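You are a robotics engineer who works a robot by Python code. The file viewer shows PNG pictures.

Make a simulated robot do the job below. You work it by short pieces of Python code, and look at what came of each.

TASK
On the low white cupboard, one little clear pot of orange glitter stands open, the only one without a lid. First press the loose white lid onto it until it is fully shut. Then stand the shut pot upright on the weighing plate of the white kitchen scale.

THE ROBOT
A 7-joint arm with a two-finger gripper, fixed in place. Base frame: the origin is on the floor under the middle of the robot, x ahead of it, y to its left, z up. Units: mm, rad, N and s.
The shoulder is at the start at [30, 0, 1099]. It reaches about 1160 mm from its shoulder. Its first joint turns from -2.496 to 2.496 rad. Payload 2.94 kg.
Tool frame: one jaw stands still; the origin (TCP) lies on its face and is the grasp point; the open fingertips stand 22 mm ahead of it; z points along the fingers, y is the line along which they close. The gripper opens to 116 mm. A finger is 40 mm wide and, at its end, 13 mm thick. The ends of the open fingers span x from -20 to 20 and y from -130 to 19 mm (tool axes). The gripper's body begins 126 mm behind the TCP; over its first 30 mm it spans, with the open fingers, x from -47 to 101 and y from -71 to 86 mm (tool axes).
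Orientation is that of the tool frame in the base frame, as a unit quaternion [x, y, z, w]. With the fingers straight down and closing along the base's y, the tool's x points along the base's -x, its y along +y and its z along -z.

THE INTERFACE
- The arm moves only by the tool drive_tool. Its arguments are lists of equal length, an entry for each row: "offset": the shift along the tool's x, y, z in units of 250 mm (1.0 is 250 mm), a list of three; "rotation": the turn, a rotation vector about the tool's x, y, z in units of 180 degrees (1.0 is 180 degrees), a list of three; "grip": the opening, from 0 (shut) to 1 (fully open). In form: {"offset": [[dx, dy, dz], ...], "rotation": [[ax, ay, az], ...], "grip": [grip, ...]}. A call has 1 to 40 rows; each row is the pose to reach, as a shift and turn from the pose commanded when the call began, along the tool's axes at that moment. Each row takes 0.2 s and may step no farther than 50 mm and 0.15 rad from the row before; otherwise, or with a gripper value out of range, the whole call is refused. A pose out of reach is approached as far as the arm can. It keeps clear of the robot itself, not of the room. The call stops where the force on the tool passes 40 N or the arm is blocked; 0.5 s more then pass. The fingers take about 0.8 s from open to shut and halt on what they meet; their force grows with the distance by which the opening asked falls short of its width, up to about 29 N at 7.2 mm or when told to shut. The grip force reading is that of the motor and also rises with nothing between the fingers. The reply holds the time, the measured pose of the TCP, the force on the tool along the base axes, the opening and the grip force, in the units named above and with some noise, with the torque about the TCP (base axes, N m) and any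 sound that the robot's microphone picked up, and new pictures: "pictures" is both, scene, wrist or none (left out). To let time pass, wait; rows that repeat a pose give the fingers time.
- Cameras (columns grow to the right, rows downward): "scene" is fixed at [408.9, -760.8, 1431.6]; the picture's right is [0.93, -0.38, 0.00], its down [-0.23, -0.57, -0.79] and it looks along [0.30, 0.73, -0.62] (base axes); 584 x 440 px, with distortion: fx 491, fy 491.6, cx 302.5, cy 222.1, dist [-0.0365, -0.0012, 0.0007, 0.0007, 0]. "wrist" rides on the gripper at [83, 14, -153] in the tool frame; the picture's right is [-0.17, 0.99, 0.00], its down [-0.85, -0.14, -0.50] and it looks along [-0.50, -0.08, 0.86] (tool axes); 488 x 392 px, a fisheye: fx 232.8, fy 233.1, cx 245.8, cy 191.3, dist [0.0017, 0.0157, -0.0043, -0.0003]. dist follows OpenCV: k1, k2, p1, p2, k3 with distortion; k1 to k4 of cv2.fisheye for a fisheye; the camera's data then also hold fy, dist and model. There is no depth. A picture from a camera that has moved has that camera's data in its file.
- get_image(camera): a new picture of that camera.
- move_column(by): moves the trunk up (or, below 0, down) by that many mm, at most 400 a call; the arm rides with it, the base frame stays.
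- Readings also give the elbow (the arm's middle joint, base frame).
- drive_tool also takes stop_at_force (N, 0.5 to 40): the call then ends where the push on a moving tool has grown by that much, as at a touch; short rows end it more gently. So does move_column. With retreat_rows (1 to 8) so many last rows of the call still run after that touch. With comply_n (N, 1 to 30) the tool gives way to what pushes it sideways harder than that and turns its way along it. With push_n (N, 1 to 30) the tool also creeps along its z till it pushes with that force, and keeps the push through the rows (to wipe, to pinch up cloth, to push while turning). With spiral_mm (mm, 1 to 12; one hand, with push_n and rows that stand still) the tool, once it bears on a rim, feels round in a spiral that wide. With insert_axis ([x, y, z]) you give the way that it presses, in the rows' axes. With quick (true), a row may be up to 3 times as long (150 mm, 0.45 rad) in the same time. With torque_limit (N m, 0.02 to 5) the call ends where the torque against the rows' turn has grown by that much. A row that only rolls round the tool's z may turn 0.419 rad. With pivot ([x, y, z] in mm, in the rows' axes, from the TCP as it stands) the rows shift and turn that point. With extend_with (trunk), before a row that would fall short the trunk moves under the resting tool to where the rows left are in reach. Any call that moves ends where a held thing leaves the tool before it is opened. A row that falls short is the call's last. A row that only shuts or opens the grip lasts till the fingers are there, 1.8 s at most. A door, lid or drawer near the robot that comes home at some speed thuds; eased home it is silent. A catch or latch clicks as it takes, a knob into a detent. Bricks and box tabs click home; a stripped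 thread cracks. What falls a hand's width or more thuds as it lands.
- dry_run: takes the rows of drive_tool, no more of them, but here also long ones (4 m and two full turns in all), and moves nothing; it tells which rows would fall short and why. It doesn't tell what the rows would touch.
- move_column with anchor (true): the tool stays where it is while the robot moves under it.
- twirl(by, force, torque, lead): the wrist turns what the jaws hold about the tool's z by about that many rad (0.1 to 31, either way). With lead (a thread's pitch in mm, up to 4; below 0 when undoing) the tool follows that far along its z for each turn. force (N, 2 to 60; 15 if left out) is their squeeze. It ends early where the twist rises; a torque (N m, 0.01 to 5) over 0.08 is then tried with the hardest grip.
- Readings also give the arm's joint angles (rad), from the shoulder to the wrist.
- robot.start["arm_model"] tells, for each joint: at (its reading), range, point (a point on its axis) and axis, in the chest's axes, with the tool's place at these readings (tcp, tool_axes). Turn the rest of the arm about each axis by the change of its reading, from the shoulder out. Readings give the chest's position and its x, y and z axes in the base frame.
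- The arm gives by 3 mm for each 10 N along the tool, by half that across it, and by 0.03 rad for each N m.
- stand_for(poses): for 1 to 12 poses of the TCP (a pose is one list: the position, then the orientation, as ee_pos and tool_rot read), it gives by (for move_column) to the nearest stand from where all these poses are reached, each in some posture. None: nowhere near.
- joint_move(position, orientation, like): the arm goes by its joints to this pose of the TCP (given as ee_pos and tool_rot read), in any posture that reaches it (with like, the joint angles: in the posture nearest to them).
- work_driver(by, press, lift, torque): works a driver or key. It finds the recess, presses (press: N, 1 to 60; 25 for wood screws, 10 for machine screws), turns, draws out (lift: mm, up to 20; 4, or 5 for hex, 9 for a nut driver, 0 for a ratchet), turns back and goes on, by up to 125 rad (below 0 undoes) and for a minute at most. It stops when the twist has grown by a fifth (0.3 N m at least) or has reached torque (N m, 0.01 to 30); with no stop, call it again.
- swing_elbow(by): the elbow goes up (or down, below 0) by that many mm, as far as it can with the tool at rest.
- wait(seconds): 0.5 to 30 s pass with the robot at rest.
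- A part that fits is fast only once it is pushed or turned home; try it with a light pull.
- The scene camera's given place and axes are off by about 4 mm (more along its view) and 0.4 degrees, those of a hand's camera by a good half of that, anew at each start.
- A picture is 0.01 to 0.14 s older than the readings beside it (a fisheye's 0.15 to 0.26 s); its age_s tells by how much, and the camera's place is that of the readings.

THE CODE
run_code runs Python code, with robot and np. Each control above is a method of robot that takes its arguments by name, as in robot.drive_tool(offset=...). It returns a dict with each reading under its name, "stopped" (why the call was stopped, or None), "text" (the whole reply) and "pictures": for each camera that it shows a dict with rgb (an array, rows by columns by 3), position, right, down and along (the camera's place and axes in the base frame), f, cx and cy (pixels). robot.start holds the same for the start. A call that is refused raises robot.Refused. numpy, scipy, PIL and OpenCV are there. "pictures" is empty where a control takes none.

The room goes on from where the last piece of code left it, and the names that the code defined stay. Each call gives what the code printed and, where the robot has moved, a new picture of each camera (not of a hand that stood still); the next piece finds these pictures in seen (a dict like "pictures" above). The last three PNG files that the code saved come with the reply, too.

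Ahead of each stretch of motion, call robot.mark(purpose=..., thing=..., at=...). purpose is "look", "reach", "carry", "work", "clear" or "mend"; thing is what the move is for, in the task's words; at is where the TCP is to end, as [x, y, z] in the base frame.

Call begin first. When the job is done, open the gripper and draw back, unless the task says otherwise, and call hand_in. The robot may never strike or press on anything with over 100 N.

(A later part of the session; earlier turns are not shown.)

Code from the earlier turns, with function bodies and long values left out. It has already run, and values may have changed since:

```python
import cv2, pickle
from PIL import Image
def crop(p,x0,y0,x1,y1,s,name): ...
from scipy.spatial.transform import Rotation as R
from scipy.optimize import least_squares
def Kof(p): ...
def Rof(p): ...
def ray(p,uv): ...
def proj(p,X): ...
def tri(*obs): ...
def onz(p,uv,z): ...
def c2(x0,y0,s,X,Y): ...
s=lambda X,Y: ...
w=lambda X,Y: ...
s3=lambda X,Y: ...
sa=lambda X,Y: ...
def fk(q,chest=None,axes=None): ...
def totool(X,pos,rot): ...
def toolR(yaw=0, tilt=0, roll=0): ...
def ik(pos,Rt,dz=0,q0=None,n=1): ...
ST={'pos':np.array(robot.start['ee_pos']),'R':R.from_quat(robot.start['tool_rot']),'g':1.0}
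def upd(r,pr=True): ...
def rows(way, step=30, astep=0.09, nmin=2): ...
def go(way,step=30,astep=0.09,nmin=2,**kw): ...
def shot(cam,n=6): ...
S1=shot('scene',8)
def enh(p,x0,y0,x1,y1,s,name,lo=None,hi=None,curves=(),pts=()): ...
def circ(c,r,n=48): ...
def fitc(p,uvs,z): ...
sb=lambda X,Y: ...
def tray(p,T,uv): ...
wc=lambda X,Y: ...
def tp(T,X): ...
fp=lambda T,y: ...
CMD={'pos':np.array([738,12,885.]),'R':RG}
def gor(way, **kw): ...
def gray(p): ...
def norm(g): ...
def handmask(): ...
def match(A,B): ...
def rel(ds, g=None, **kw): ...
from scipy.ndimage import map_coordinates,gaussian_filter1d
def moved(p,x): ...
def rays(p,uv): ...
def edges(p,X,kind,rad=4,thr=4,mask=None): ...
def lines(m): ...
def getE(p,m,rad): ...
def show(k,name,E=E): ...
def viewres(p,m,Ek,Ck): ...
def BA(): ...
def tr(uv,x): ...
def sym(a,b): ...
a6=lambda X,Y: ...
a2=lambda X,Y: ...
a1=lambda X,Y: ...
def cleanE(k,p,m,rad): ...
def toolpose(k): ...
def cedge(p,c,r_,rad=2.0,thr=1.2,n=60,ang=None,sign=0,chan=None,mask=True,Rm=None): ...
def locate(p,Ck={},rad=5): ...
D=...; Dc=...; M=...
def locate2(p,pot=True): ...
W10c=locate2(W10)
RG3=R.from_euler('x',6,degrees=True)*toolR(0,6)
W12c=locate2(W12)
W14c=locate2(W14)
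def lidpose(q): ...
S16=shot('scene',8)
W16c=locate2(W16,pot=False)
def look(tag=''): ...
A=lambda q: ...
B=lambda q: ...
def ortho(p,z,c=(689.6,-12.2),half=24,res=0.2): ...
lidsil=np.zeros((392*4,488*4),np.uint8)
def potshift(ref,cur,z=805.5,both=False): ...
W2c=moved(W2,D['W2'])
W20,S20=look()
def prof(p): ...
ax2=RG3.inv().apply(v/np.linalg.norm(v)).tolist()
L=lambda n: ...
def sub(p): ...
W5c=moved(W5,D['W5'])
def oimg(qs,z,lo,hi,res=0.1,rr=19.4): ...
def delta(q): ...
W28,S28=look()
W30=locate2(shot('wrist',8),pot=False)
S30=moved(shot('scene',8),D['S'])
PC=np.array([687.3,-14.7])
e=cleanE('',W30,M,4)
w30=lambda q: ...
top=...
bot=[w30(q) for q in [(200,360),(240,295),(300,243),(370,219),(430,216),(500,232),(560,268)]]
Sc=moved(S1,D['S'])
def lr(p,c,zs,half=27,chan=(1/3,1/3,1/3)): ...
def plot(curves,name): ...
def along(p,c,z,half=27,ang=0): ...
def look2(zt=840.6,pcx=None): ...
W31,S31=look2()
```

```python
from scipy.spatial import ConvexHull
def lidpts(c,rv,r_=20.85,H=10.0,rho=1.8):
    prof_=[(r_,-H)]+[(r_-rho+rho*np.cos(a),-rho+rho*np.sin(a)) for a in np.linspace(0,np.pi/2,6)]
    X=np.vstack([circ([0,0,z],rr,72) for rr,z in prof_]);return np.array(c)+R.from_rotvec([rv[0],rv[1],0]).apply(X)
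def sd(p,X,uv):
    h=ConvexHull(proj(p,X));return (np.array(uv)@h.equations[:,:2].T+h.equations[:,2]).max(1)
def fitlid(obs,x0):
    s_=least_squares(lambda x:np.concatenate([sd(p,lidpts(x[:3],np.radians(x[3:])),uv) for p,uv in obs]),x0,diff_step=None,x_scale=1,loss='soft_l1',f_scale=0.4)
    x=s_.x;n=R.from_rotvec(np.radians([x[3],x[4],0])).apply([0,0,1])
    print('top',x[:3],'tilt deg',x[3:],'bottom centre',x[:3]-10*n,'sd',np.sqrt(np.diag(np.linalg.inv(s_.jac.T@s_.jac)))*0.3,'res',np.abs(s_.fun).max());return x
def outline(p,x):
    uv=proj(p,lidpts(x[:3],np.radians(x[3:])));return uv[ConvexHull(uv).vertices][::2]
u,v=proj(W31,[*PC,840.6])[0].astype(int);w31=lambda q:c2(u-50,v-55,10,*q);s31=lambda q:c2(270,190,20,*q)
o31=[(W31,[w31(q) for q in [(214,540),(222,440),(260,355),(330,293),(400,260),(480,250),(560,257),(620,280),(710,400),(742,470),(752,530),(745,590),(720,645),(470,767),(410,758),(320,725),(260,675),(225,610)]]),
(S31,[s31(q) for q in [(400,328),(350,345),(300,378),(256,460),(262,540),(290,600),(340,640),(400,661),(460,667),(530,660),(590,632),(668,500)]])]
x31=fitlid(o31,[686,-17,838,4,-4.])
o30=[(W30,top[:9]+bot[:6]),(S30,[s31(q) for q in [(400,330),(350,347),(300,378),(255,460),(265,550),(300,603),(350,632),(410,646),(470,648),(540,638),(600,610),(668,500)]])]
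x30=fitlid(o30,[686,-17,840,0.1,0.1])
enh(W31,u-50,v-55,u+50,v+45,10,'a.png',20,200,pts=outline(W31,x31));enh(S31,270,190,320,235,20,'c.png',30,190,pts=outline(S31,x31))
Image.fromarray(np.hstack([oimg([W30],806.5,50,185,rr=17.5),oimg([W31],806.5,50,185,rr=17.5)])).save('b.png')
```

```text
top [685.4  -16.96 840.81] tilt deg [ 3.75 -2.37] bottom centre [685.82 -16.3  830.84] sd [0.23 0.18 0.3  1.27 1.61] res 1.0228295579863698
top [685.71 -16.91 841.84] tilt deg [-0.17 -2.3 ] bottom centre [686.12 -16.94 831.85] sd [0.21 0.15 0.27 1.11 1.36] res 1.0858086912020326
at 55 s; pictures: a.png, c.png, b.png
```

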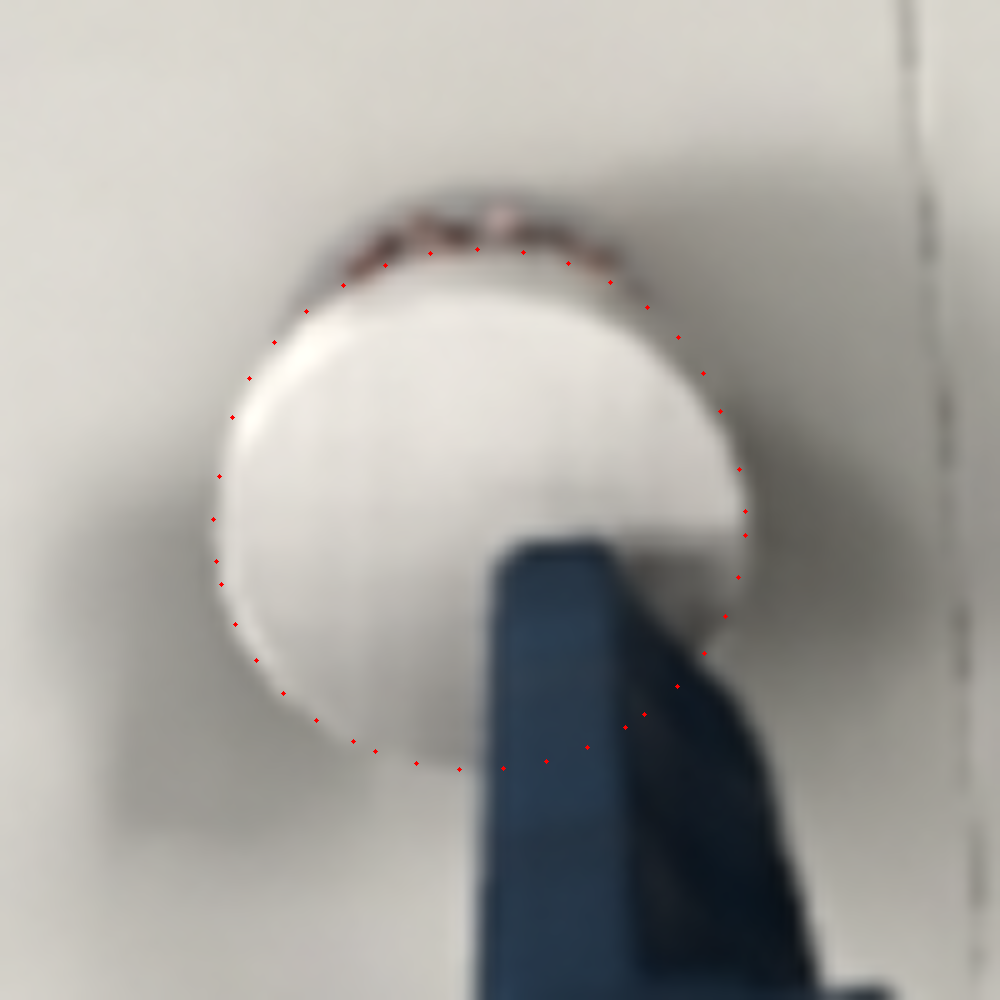

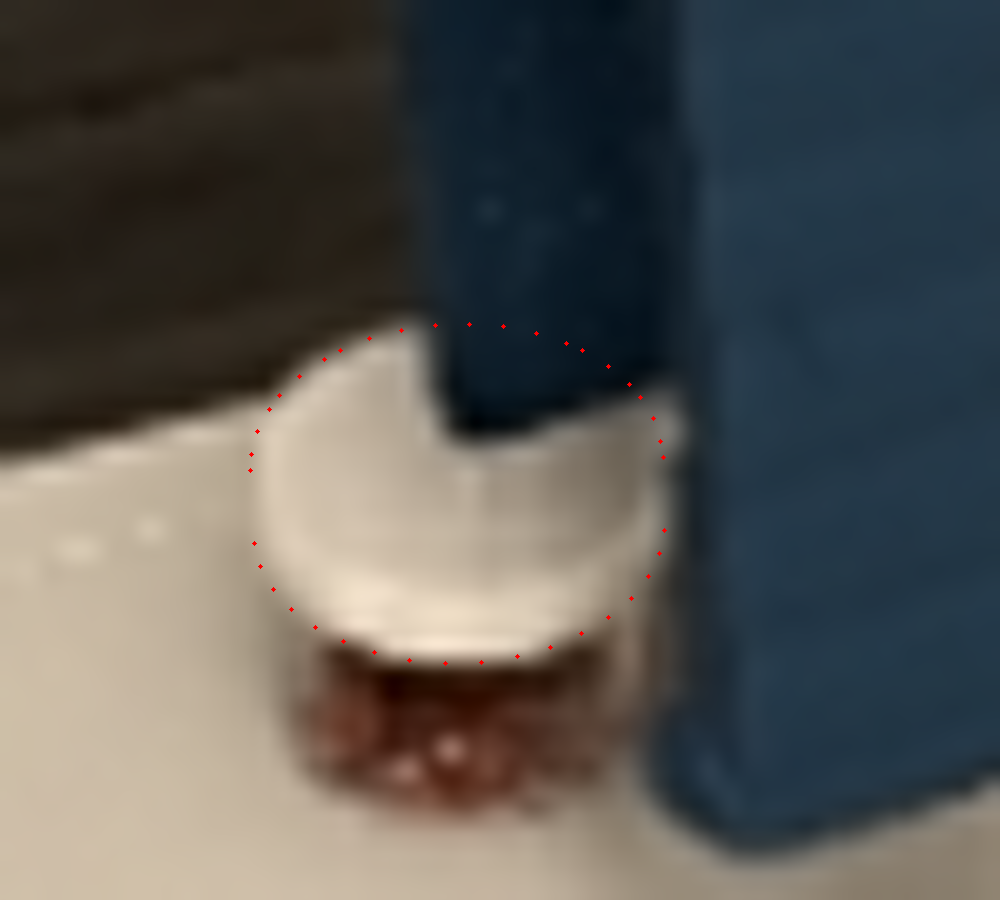

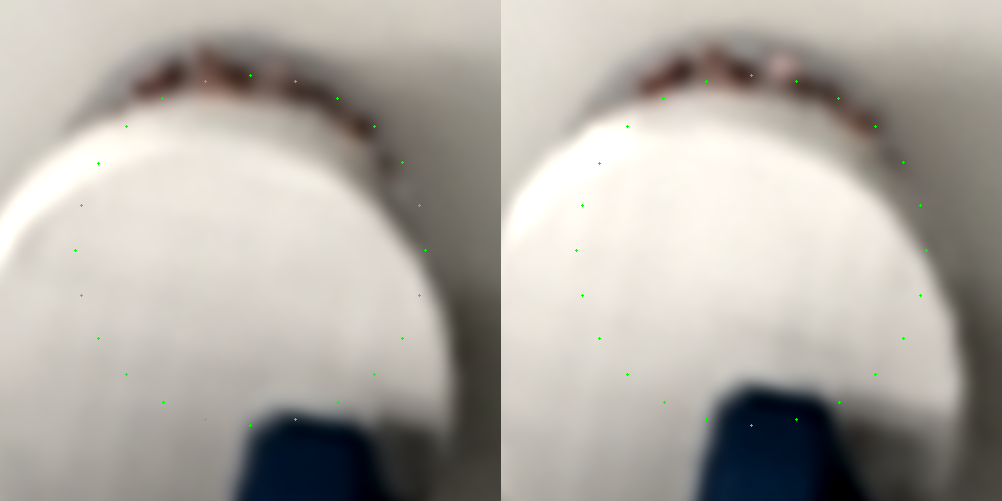

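```python
r=rel([[2.2*t,3.2*t,0] for t in (0.2,0.4,0.6,0.8,1,1,1)],push_n=14,insert_axis=ax2)
W32,S32=look2()
Image.fromarray(np.hstack([oimg([W31],806.5,50,185,rr=17.5),oimg([W32],806.5,50,185,rr=17.5)])).save('a.png')
```

```text
time: 56.8
ee_pos: [704.7, -15.6, 860.5]
tool_rot: [0.002, 0.997, 0.052, 0.052]
wrist_force: [-0.6, -1.7, 13.9]
mean force: [-1.02, -1.9, 14.4]
wrist_torque: [-0.01, 0.22, 0.05]
grip_width: 52.2
grasp_force: 0.0
joint angles: [0.257, 0.349, -0.134, 0.213, 0.264, 0.38, -0.113]
elbow: [469.1, -36.7, 1270.3]
joints allow a turn about the tool's z of: [3.142, -3.142]
trunk travel left (down, up): [-129.0, 361.0]
chest position: [1.5, -0.7, 1035.8]
chest axes: [[1.0, 0.0, -0.0013], [0.0, 1.0, 0.0005], [0.0013, -0.0005, 1.0]]
corr [ 0.86  0.41  0.49 -2.25  2.99  2.05] tcp [704.33 -16.96 860.89] rot vs cmd [0.18 5.34 2.37]
at 57 s; pictures: scene, wrist, b.png, c.png, a.png
```

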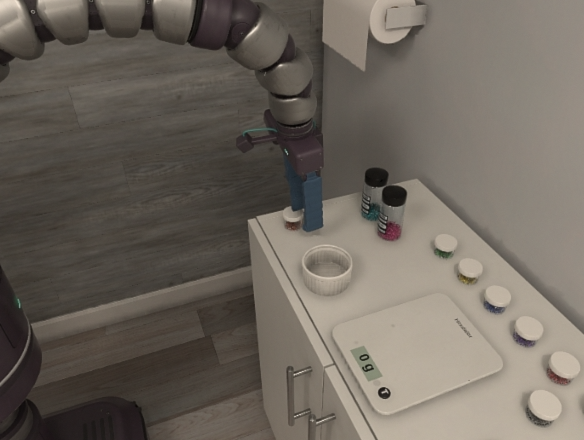

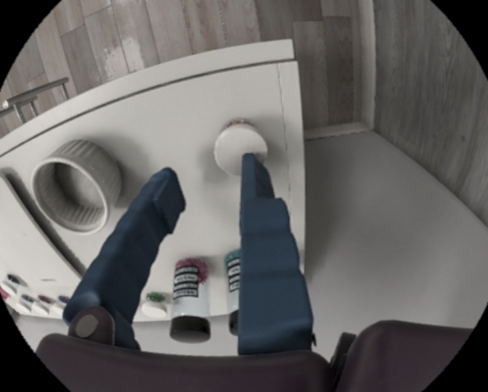

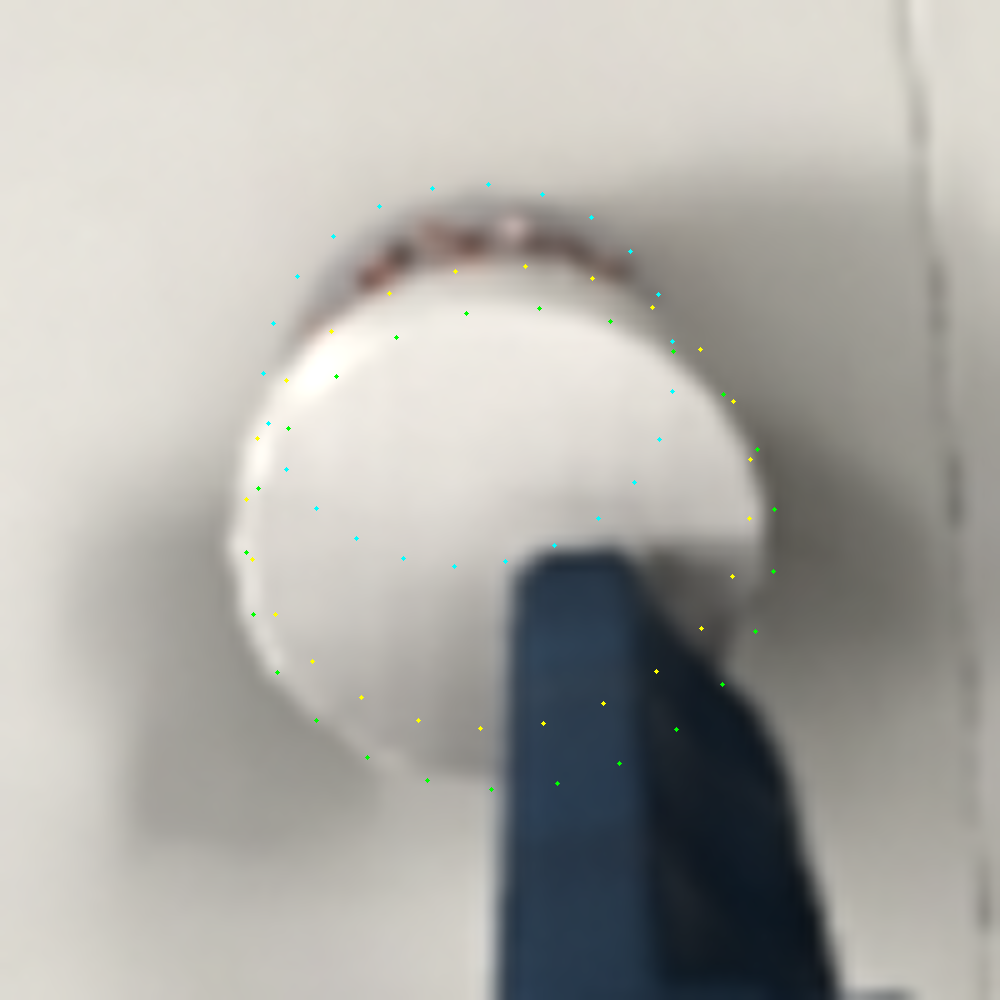

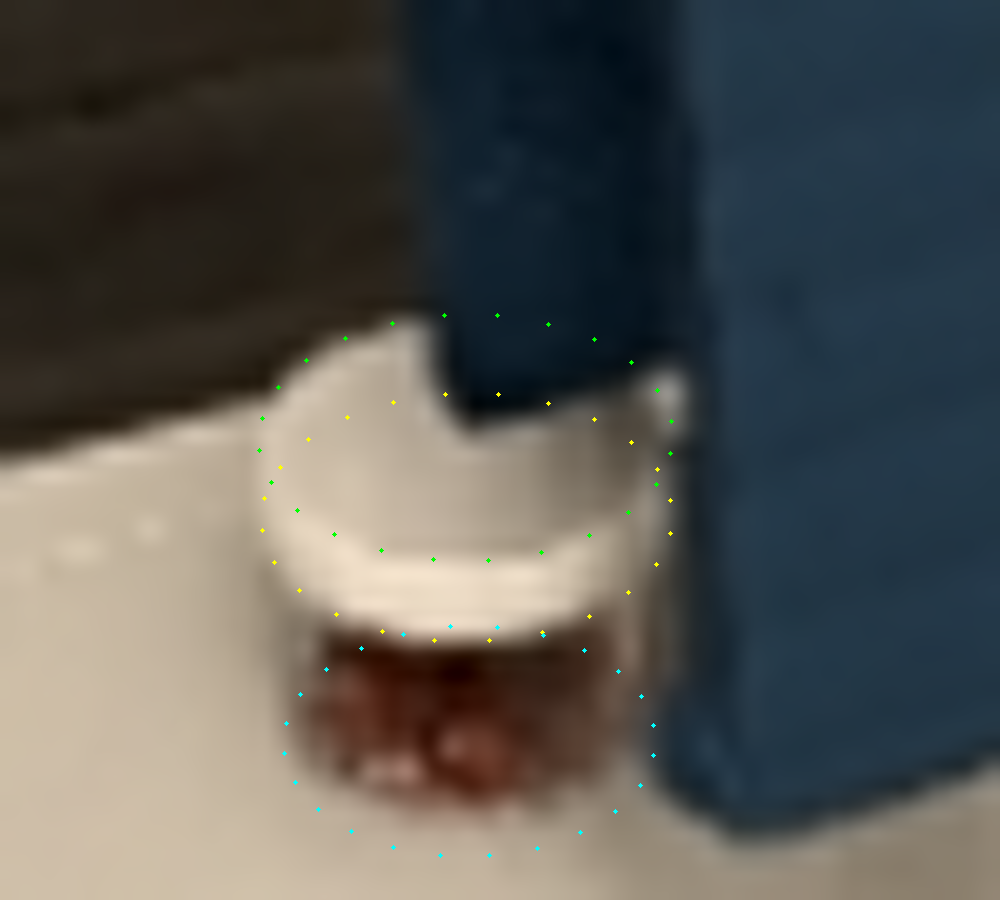

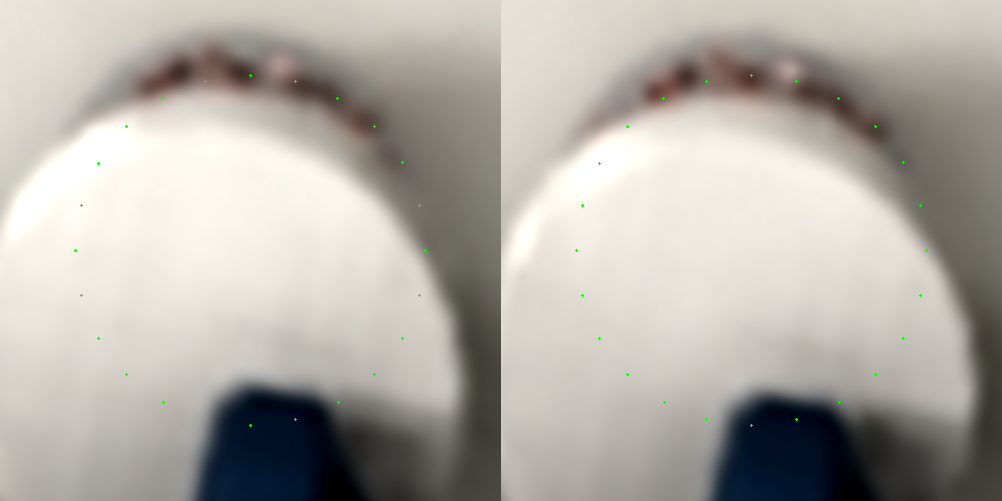

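```python
r=rel([[2.5*t,3.2*t,0] for t in (0.15,0.3,0.45,0.6,0.75,0.9,1,1)],push_n=30,insert_axis=ax2)
if r['ee_pos'][2]>857 and r['stopped'] is None:
    r=rel([[0,0,-1.2],[0,0,-2.4],[0,0,-3.4],[0,0,-3.4],[0,0,-3.4]])
W33,S33=look2()
Image.fromarray(np.hstack([oimg([W32],806.5,50,185,rr=17.5),oimg([W33],806.5,50,185,rr=17.5)])).save('a.png')
```

```text
time: 58.6
ee_pos: [705.7, -14.8, 862.2]
tool_rot: [0.001, 0.998, 0.051, 0.049]
wrist_force: [-4.4, -6.0, 30.5]
wrist_torque: [-0.01, 0.55, 0.08]
grip_width: 52.2
grasp_force: 0.1
joint angles: [0.255, 0.354, -0.136, 0.204, 0.257, 0.386, -0.103]
elbow: [474.7, -37.0, 1265.5]
joints allow a turn about the tool's z of: [3.142, -3.142]
trunk travel left (down, up): [-129.0, 361.0]
chest position: [-0.2, -1.2, 1034.0]
chest axes: [[1.0, -0.0001, -0.0001], [0.0001, 1.0, 0.0006], [0.0001, -0.0006, 1.0]]
time: 59.7
ee_pos: [707.3, -13.4, 860.3]
tool_rot: [0.001, 0.998, 0.051, 0.049]
wrist_force: [-4.2, -3.6, 36.8]
mean force: [-3.93, -3.43, 36.17]
wrist_torque: [0.06, 0.63, 0.1]
grip_width: 52.2
grasp_force: 0.0
joint angles: [0.255, 0.356, -0.134, 0.202, 0.257, 0.387, -0.101]
elbow: [473.7, -37.6, 1263.7]
joints allow a turn about the tool's z of: [3.142, -3.142]
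trunk travel left (down, up): [-129.0, 361.0]
chest position: [-0.6, -1.1, 1034.1]
chest axes: [[1.0, 0.0, 0.0003], [0.0, 1.0, 0.0005], [-0.0003, -0.0005, 1.0]]
corr [ 0.99  0.85  0.5  -1.88  2.3   1.89] tcp [706.51 -14.5  860.23] rot vs cmd [-0.63 11.18  3.84]
at 60 s; pictures: scene, wrist, b.png, c.png, a.png
```

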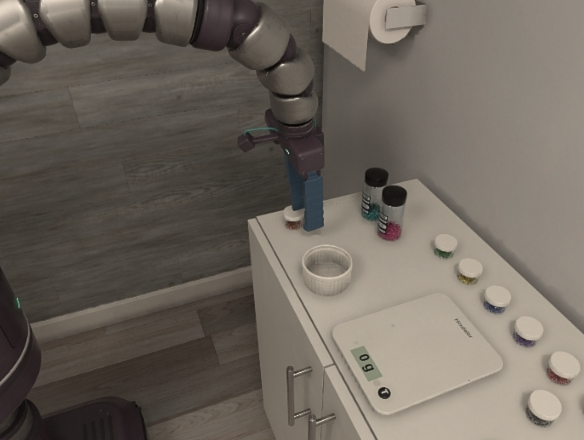

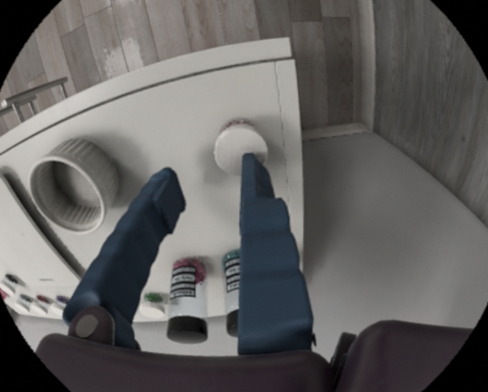

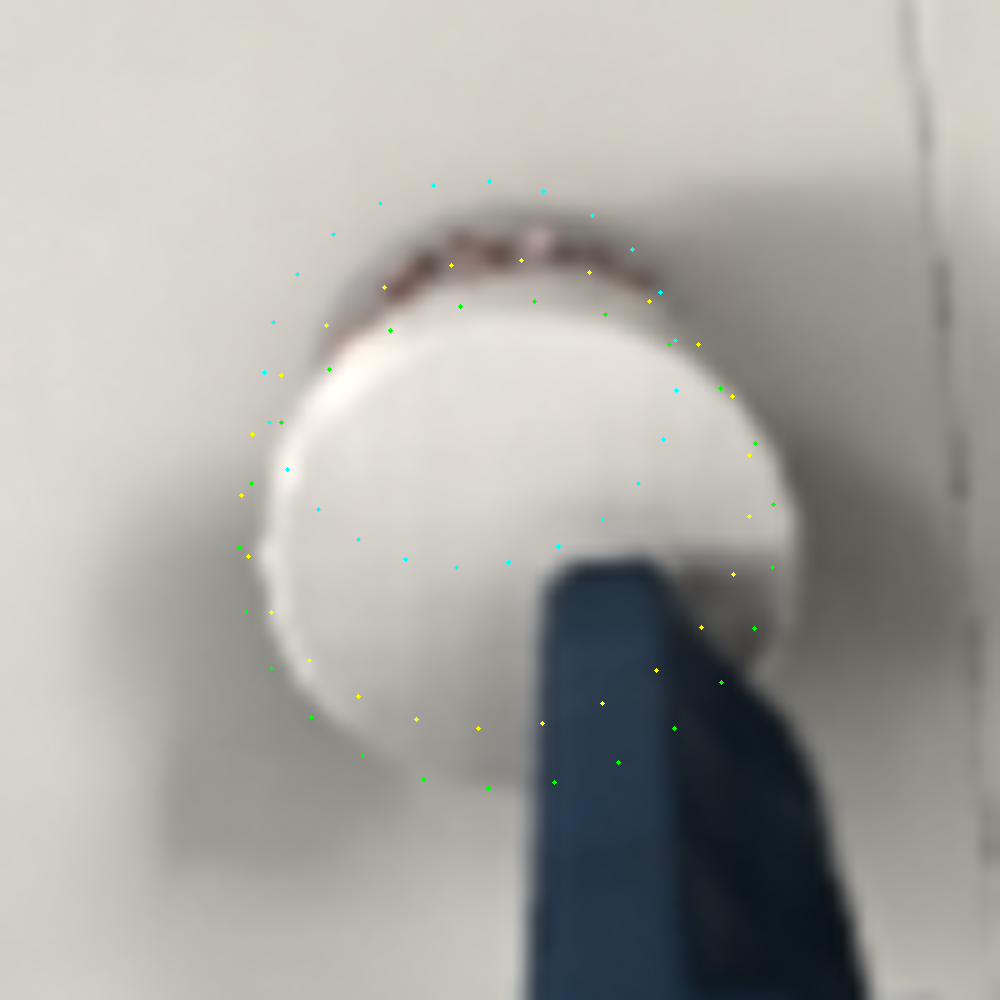

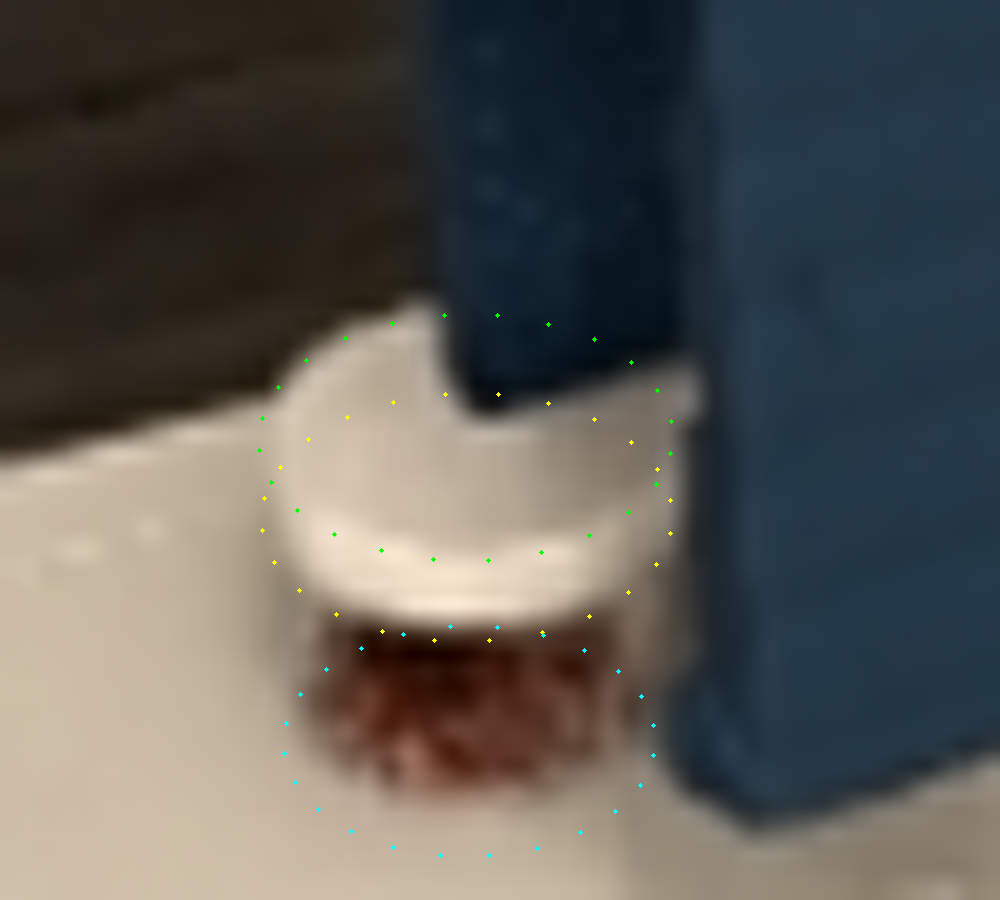

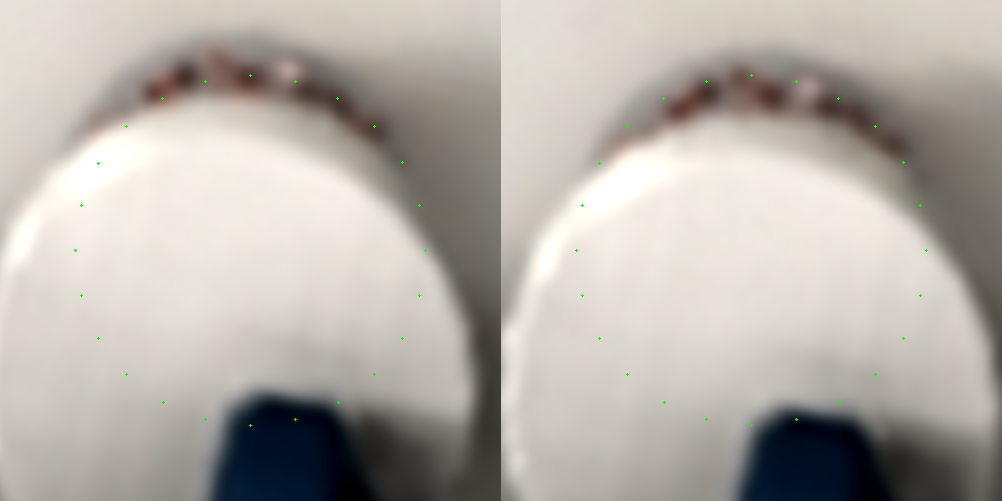

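```python
robot.mark(purpose='mend',thing='loose white lid',at=[694,9,848])
r=rel([[-0.4,-0.3,6],[-0.7,-0.7,12],[-0.9,-1,17],[-1,-1,21],[-1,-1,24],[-1,-1,24]])
W34,S34=look2(pcx=(688.5,-12.8))
```

```text
time: 61.0
ee_pos: [706.0, -11.6, 867.5]
tool_rot: [0.002, 0.997, 0.053, 0.054]
wrist_force: [0.6, -0.2, -0.4]
wrist_torque: [-0.02, 0.01, 0.01]
grip_width: 52.2
grasp_force: 0.1
joint angles: [0.25, 0.342, -0.133, 0.215, 0.267, 0.38, -0.11]
elbow: [469.2, -35.6, 1277.1]
joints allow a turn about the tool's z of: [3.142, -3.142]
trunk travel left (down, up): [-129.0, 361.0]
chest position: [3.3, -0.2, 1034.9]
chest axes: [[1.0, 0.0001, -0.0022], [-0.0001, 1.0, 0.0002], [0.0022, -0.0002, 1.0]]
corr [ 1.49 -0.74 -1.69 -1.09  5.47  0.91] tcp [705.7  -12.79 865.41] rot vs cmd [0.67 2.26 1.85]
at 61 s; pictures: scene, wrist, b.png, c.png
```

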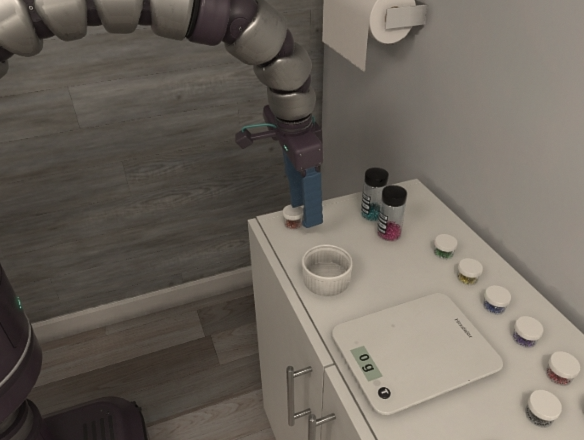

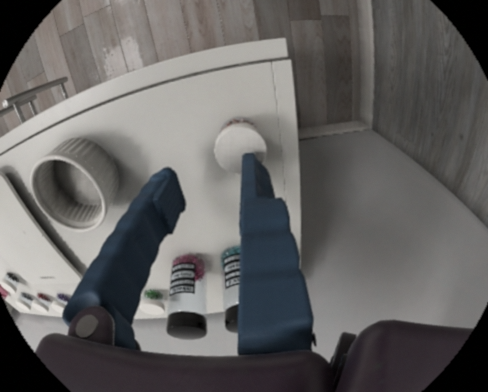

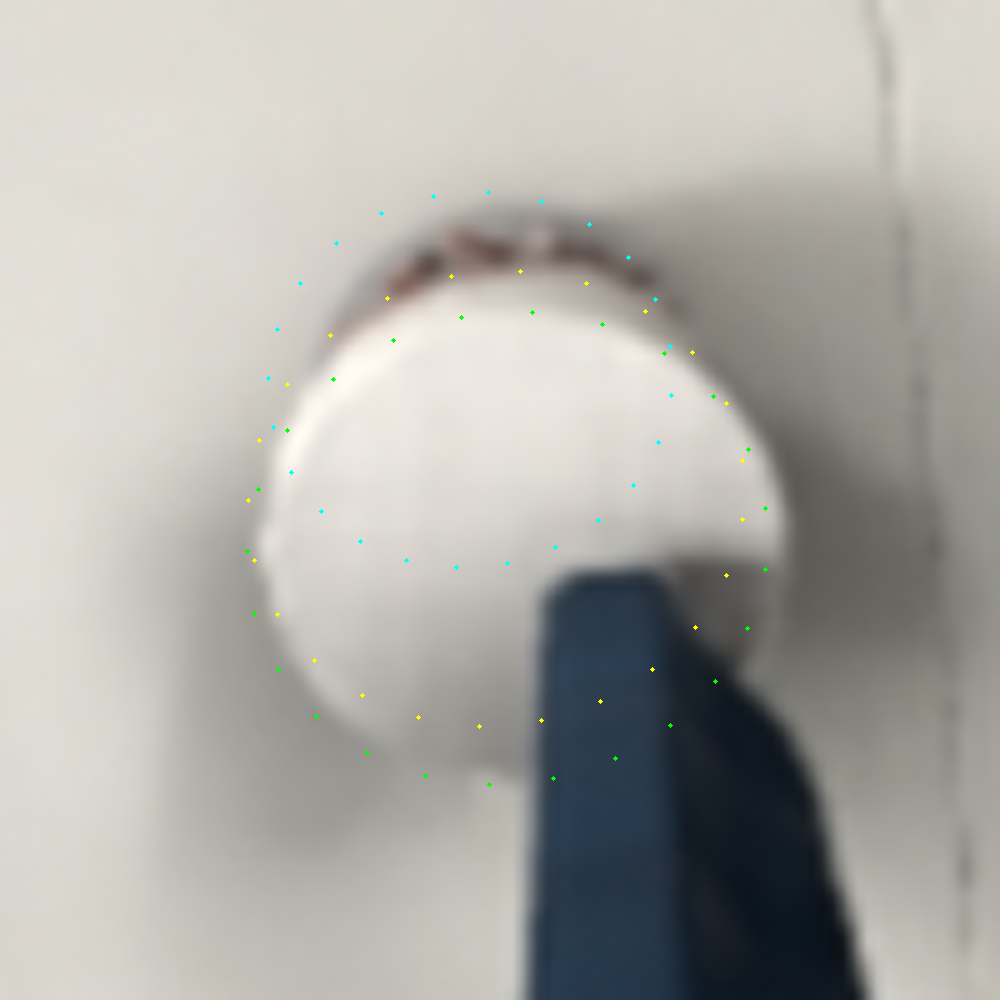

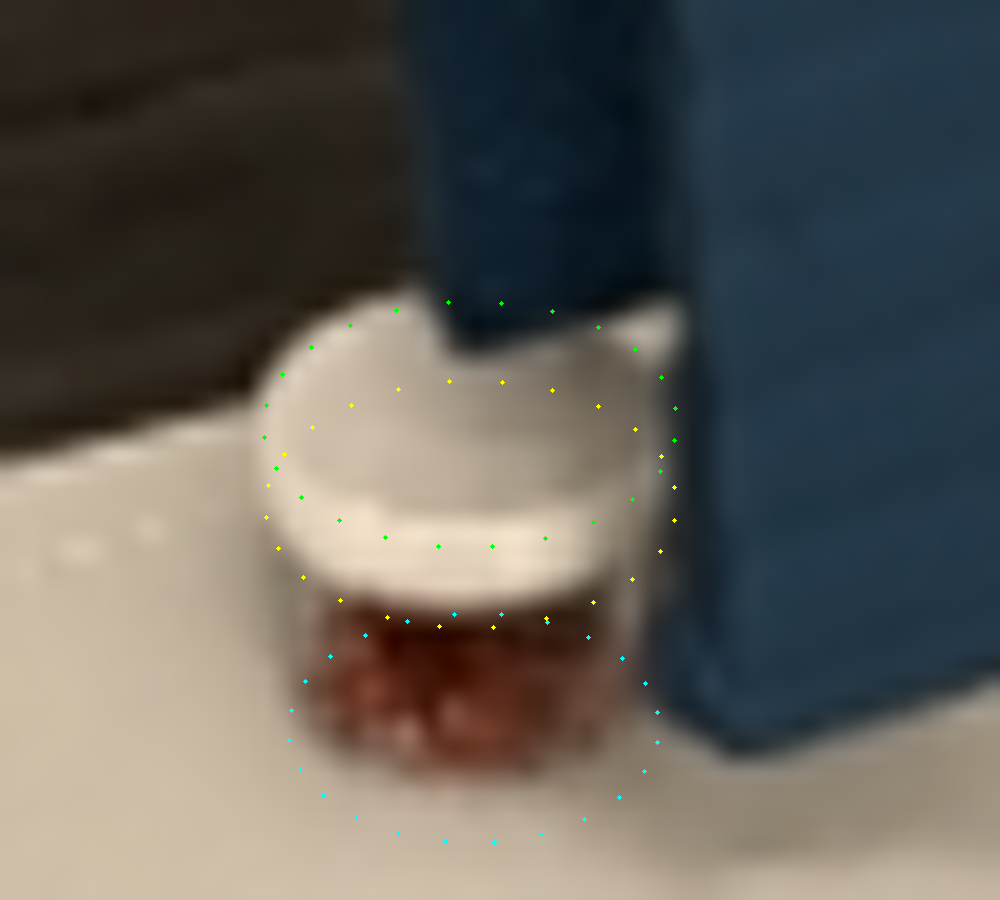

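```python
CMD['pos']=np.array([705.9,-12.7,866.5]);g=ST['g']
r=gor([([699,4,868],RG3,g),([694.5,13,864],RG3,g),([694.5,13,853],RG3,g),([694.5,11,848],RG3,g)],step=9)
r=rel([[0,0,0]]*3,g=np.array([46,39,39])/116)
W35,S35=look2(pcx=(688.3,-10.5))
```

```text
time: 62.8
ee_pos: [696.0, 12.6, 849.2]
tool_rot: [0.002, 0.997, 0.053, 0.054]
wrist_force: [-0.4, 1.0, -0.3]
wrist_torque: [0.01, 0.01, -0.02]
grip_width: 52.2
grasp_force: 0.1
joint angles: [0.218, 0.337, -0.143, 0.241, 0.291, 0.351, -0.096]
elbow: [466.1, -16.9, 1270.5]
joints allow a turn about the tool's z of: [2.967, -3.142]
trunk travel left (down, up): [-129.0, 361.0]
chest position: [3.3, -0.2, 1034.9]
chest axes: [[1.0, 0.0, -0.0023], [0.0, 1.0, 0.0001], [0.0023, -0.0001, 1.0]]
time: 64.2
ee_pos: [696.1, 12.8, 849.3]
tool_rot: [0.002, 0.997, 0.052, 0.054]
wrist_force: [-0.3, -0.5, 0.2]
mean force: [-0.11, -0.02, 0.04]
wrist_torque: [-0.02, 0.02, 0.01]
grip_width: 43.1
grasp_force: 17.2
joint angles: [0.218, 0.337, -0.145, 0.241, 0.291, 0.349, -0.094]
elbow: [466.1, -13.5, 1271.9]
joints allow a turn about the tool's z of: [2.967, -3.142]
trunk travel left (down, up): [-129.0, 361.0]
chest position: [3.3, -0.1, 1034.9]
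chest axes: [[1.0, 0.0, -0.0023], [0.0, 1.0, 0.0001], [0.0023, -0.0001, 1.0]]
corr [ 2.73 -0.16 -0.28 -1.01 12.52  2.89] tcp [695.78  11.06 847.07] rot vs cmd [-0.55  8.97  2.36]
at 64 s; pictures: scene, wrist, b.png, c.png
```

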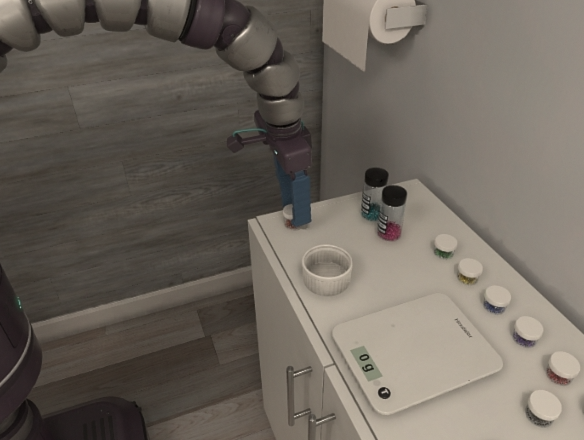

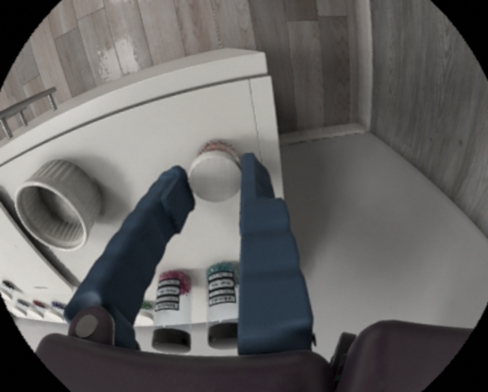

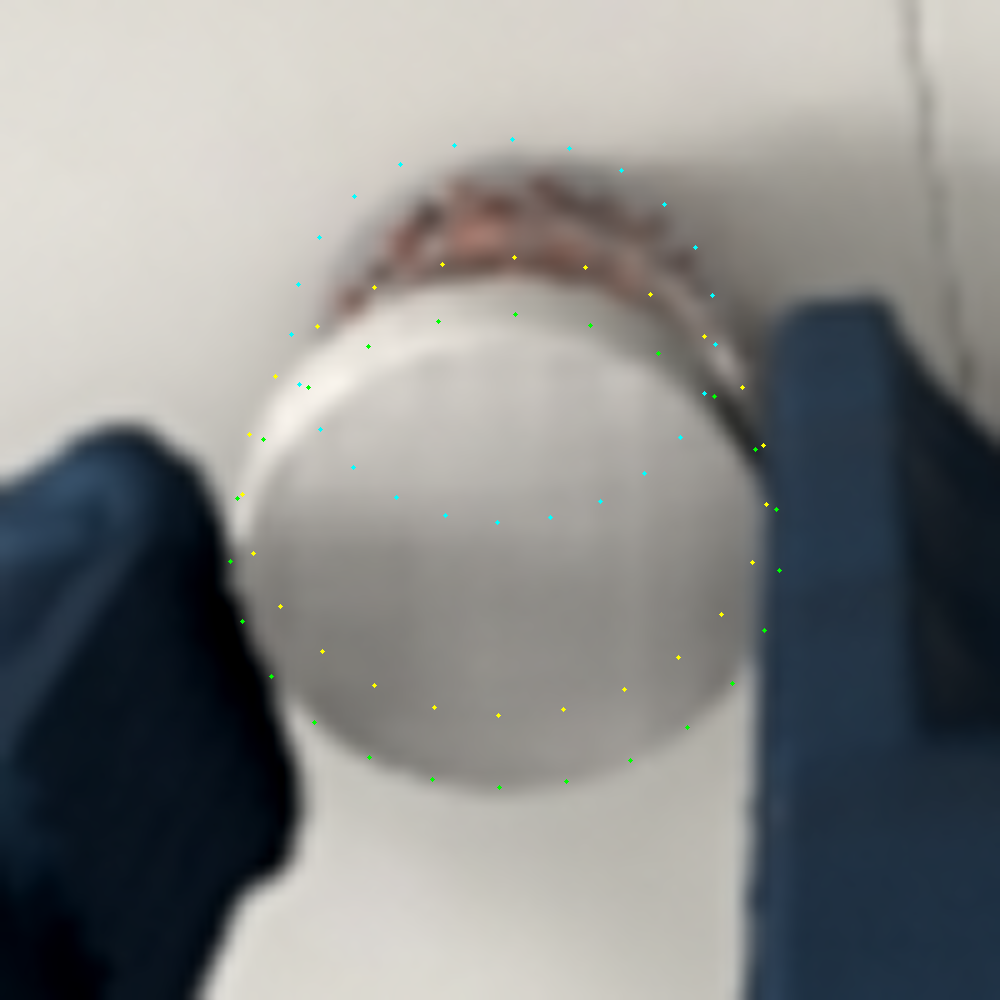

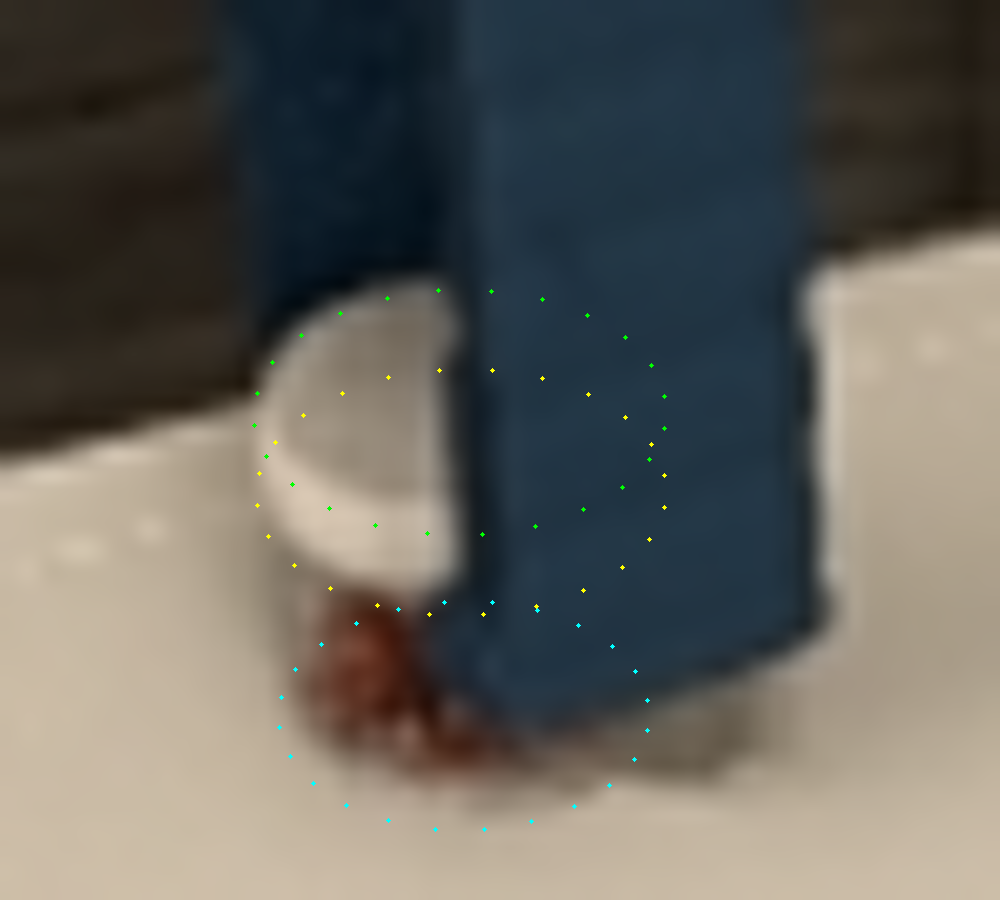

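```python
def locate(p,Ck={},rad=5):
    x=Dc.copy()
    for it in range(3):
        e=cleanE('',moved(p,x),M,rad if it==0 else 2)
        if it==0:e.pop('x5')
        elif len(e['x5']):
            g=gray(p);uv=e['x5'];up=map_coordinates(g,[uv[:,1]-2,uv[:,0]],order=1);dn=np.min([map_coordinates(g,[uv[:,1]+k,uv[:,0]],order=1) for k in (2,3,4)],0)
            e['x5']=uv[(dn>0.6*up)&(up>dn)]
        x=least_squares(lambda x:np.r_[viewres(moved(p,x),M,e,Ck),(x-Dc)/[1.5,1.5,1.5,2.5,2.5,2.5]],x,loss='soft_l1',f_scale=1.5).x
    return x,e
W35=locate2(shot('wrist',8),pot=False)
def autoedge(p,x,angs,rad=2.5,thr=3):
    uv=proj(p,lidpts(x[:3],np.radians(x[3:])));h=uv[ConvexHull(uv).vertices];c=h.mean(0);out=[];g=gray(p);ts=np.arange(-rad-2,rad+2.01,.1)
    a_=np.arctan2(h[:,1]-c[1],h[:,0]-c[0]);rr=np.linalg.norm(h-c,axis=1)
    for a in np.radians(angs):
        m_=np.array([np.cos(a),np.sin(a)]);u=c+m_*np.interp(a,a_,rr,period=2*np.pi)
        s_=np.abs(gaussian_filter1d(map_coordinates(g,[u[1]+ts*m_[1],u[0]+ts*m_[0]],order=3),4,order=1))*10;i=20+np.argmax(s_[20:-20])
        if s_[i]>thr and 20<i<len(ts)-21:out.append(u+ts[i]*m_)
    return out
WA=list(range(35,136,10))+list(range(-130,-59,10));SA=[-150,-140,-130,-120,-110,-100,105,112,120,130,140]
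def autolid(w_,s_,x0):
    x=np.array(x0,float)
    for it in range(2):
        o=[(w_,autoedge(w_,x,WA)),(s_,autoedge(s_,x,SA,1.5))];x=fitlid(o,x)
    return x,o
print('ref 28');_=autolid(W28,S28,[687.5,-14.7,840.6,.1,.1])
print('ref 16');_=autolid(W16c,moved(S16,D['S']),[688.7,-11.85,844.5,.1,.1])
print('ref 20');_=autolid(W20,S20,[690.5,-13,841.2,.1,.1])
print('now');x35,o=autolid(W35,S35,[688.3,-10.5,841.5,.1,.1])
enh(W35,170,120,265,215,10,'a.png',20,200,pts=np.vstack([outline(W35,x35),o[0][1]]));enh(S35,270,190,320,235,20,'c.png',30,190,pts=outline(S35,x35))
def setmask(q,x):
    lidsil[:]=0;cv2.fillConvexPoly(lidsil,cv2.convexHull((proj(q,lidpts(x[:3],np.radians(x[3:]),r_=22.4))*4).astype(np.int32)),1)
setmask(W35,x35);print(potshift(W10c,W35),potshift(W14c,W35))
```

```text
corr [ 0.92 -0.13  0.65 -2.3   3.39  2.3 ] tcp [695.28  10.85 848.89] rot vs cmd [-1.83 -0.17  1.77]
ref 28
top [686.87 -14.75 841.66] tilt deg [0.02 0.79] bottom centre [686.73 -14.75 831.66] sd [0.18 0.22 0.25 0.92 0.63] res 2.3567562191027207
top [686.87 -14.74 841.65] tilt deg [0.05 0.7 ] bottom centre [686.75 -14.73 831.65] sd [0.18 0.22 0.25 0.93 0.63] res 2.3105737121446417
ref 16
top [688.28 -11.72 844.9 ] tilt deg [0.12 1.37] bottom centre [688.05 -11.7  834.9 ] sd [0.18 0.23 0.26 0.95 0.67] res 1.9626087616555523
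top [688.27 -11.71 844.9 ] tilt deg [0.1  1.34] bottom centre [688.03 -11.7  834.9 ] sd [0.18 0.24 0.26 0.97 0.67] res 1.9078358984161525
ref 20
top [690.47 -13.   841.09] tilt deg [1.06 2.08] bottom centre [690.1  -12.82 831.1 ] sd [0.17 0.23 0.27 0.96 0.61] res 0.2728707525899807
top [690.42 -12.83 841.06] tilt deg [0.63 1.79] bottom centre [690.11 -12.72 831.07] sd [0.17 0.24 0.26 0.97 0.62] res 2.238206461740173
now
top [689.06 -11.19 843.09] tilt deg [1.63 0.23] bottom centre [689.02 -10.91 833.1 ] sd [0.18 0.23 0.26 1.   0.65] res 0.5740787893296897
top [689.12 -11.09 843.03] tilt deg [1.27 0.19] bottom centre [689.09 -10.87 833.03] sd [0.18 0.24 0.28 1.03 0.66] res 0.4855868890181796
[0.57 0.3  2.4 ] [0.5 0.1 2.4]
at 64 s; pictures: a.png, c.png
```

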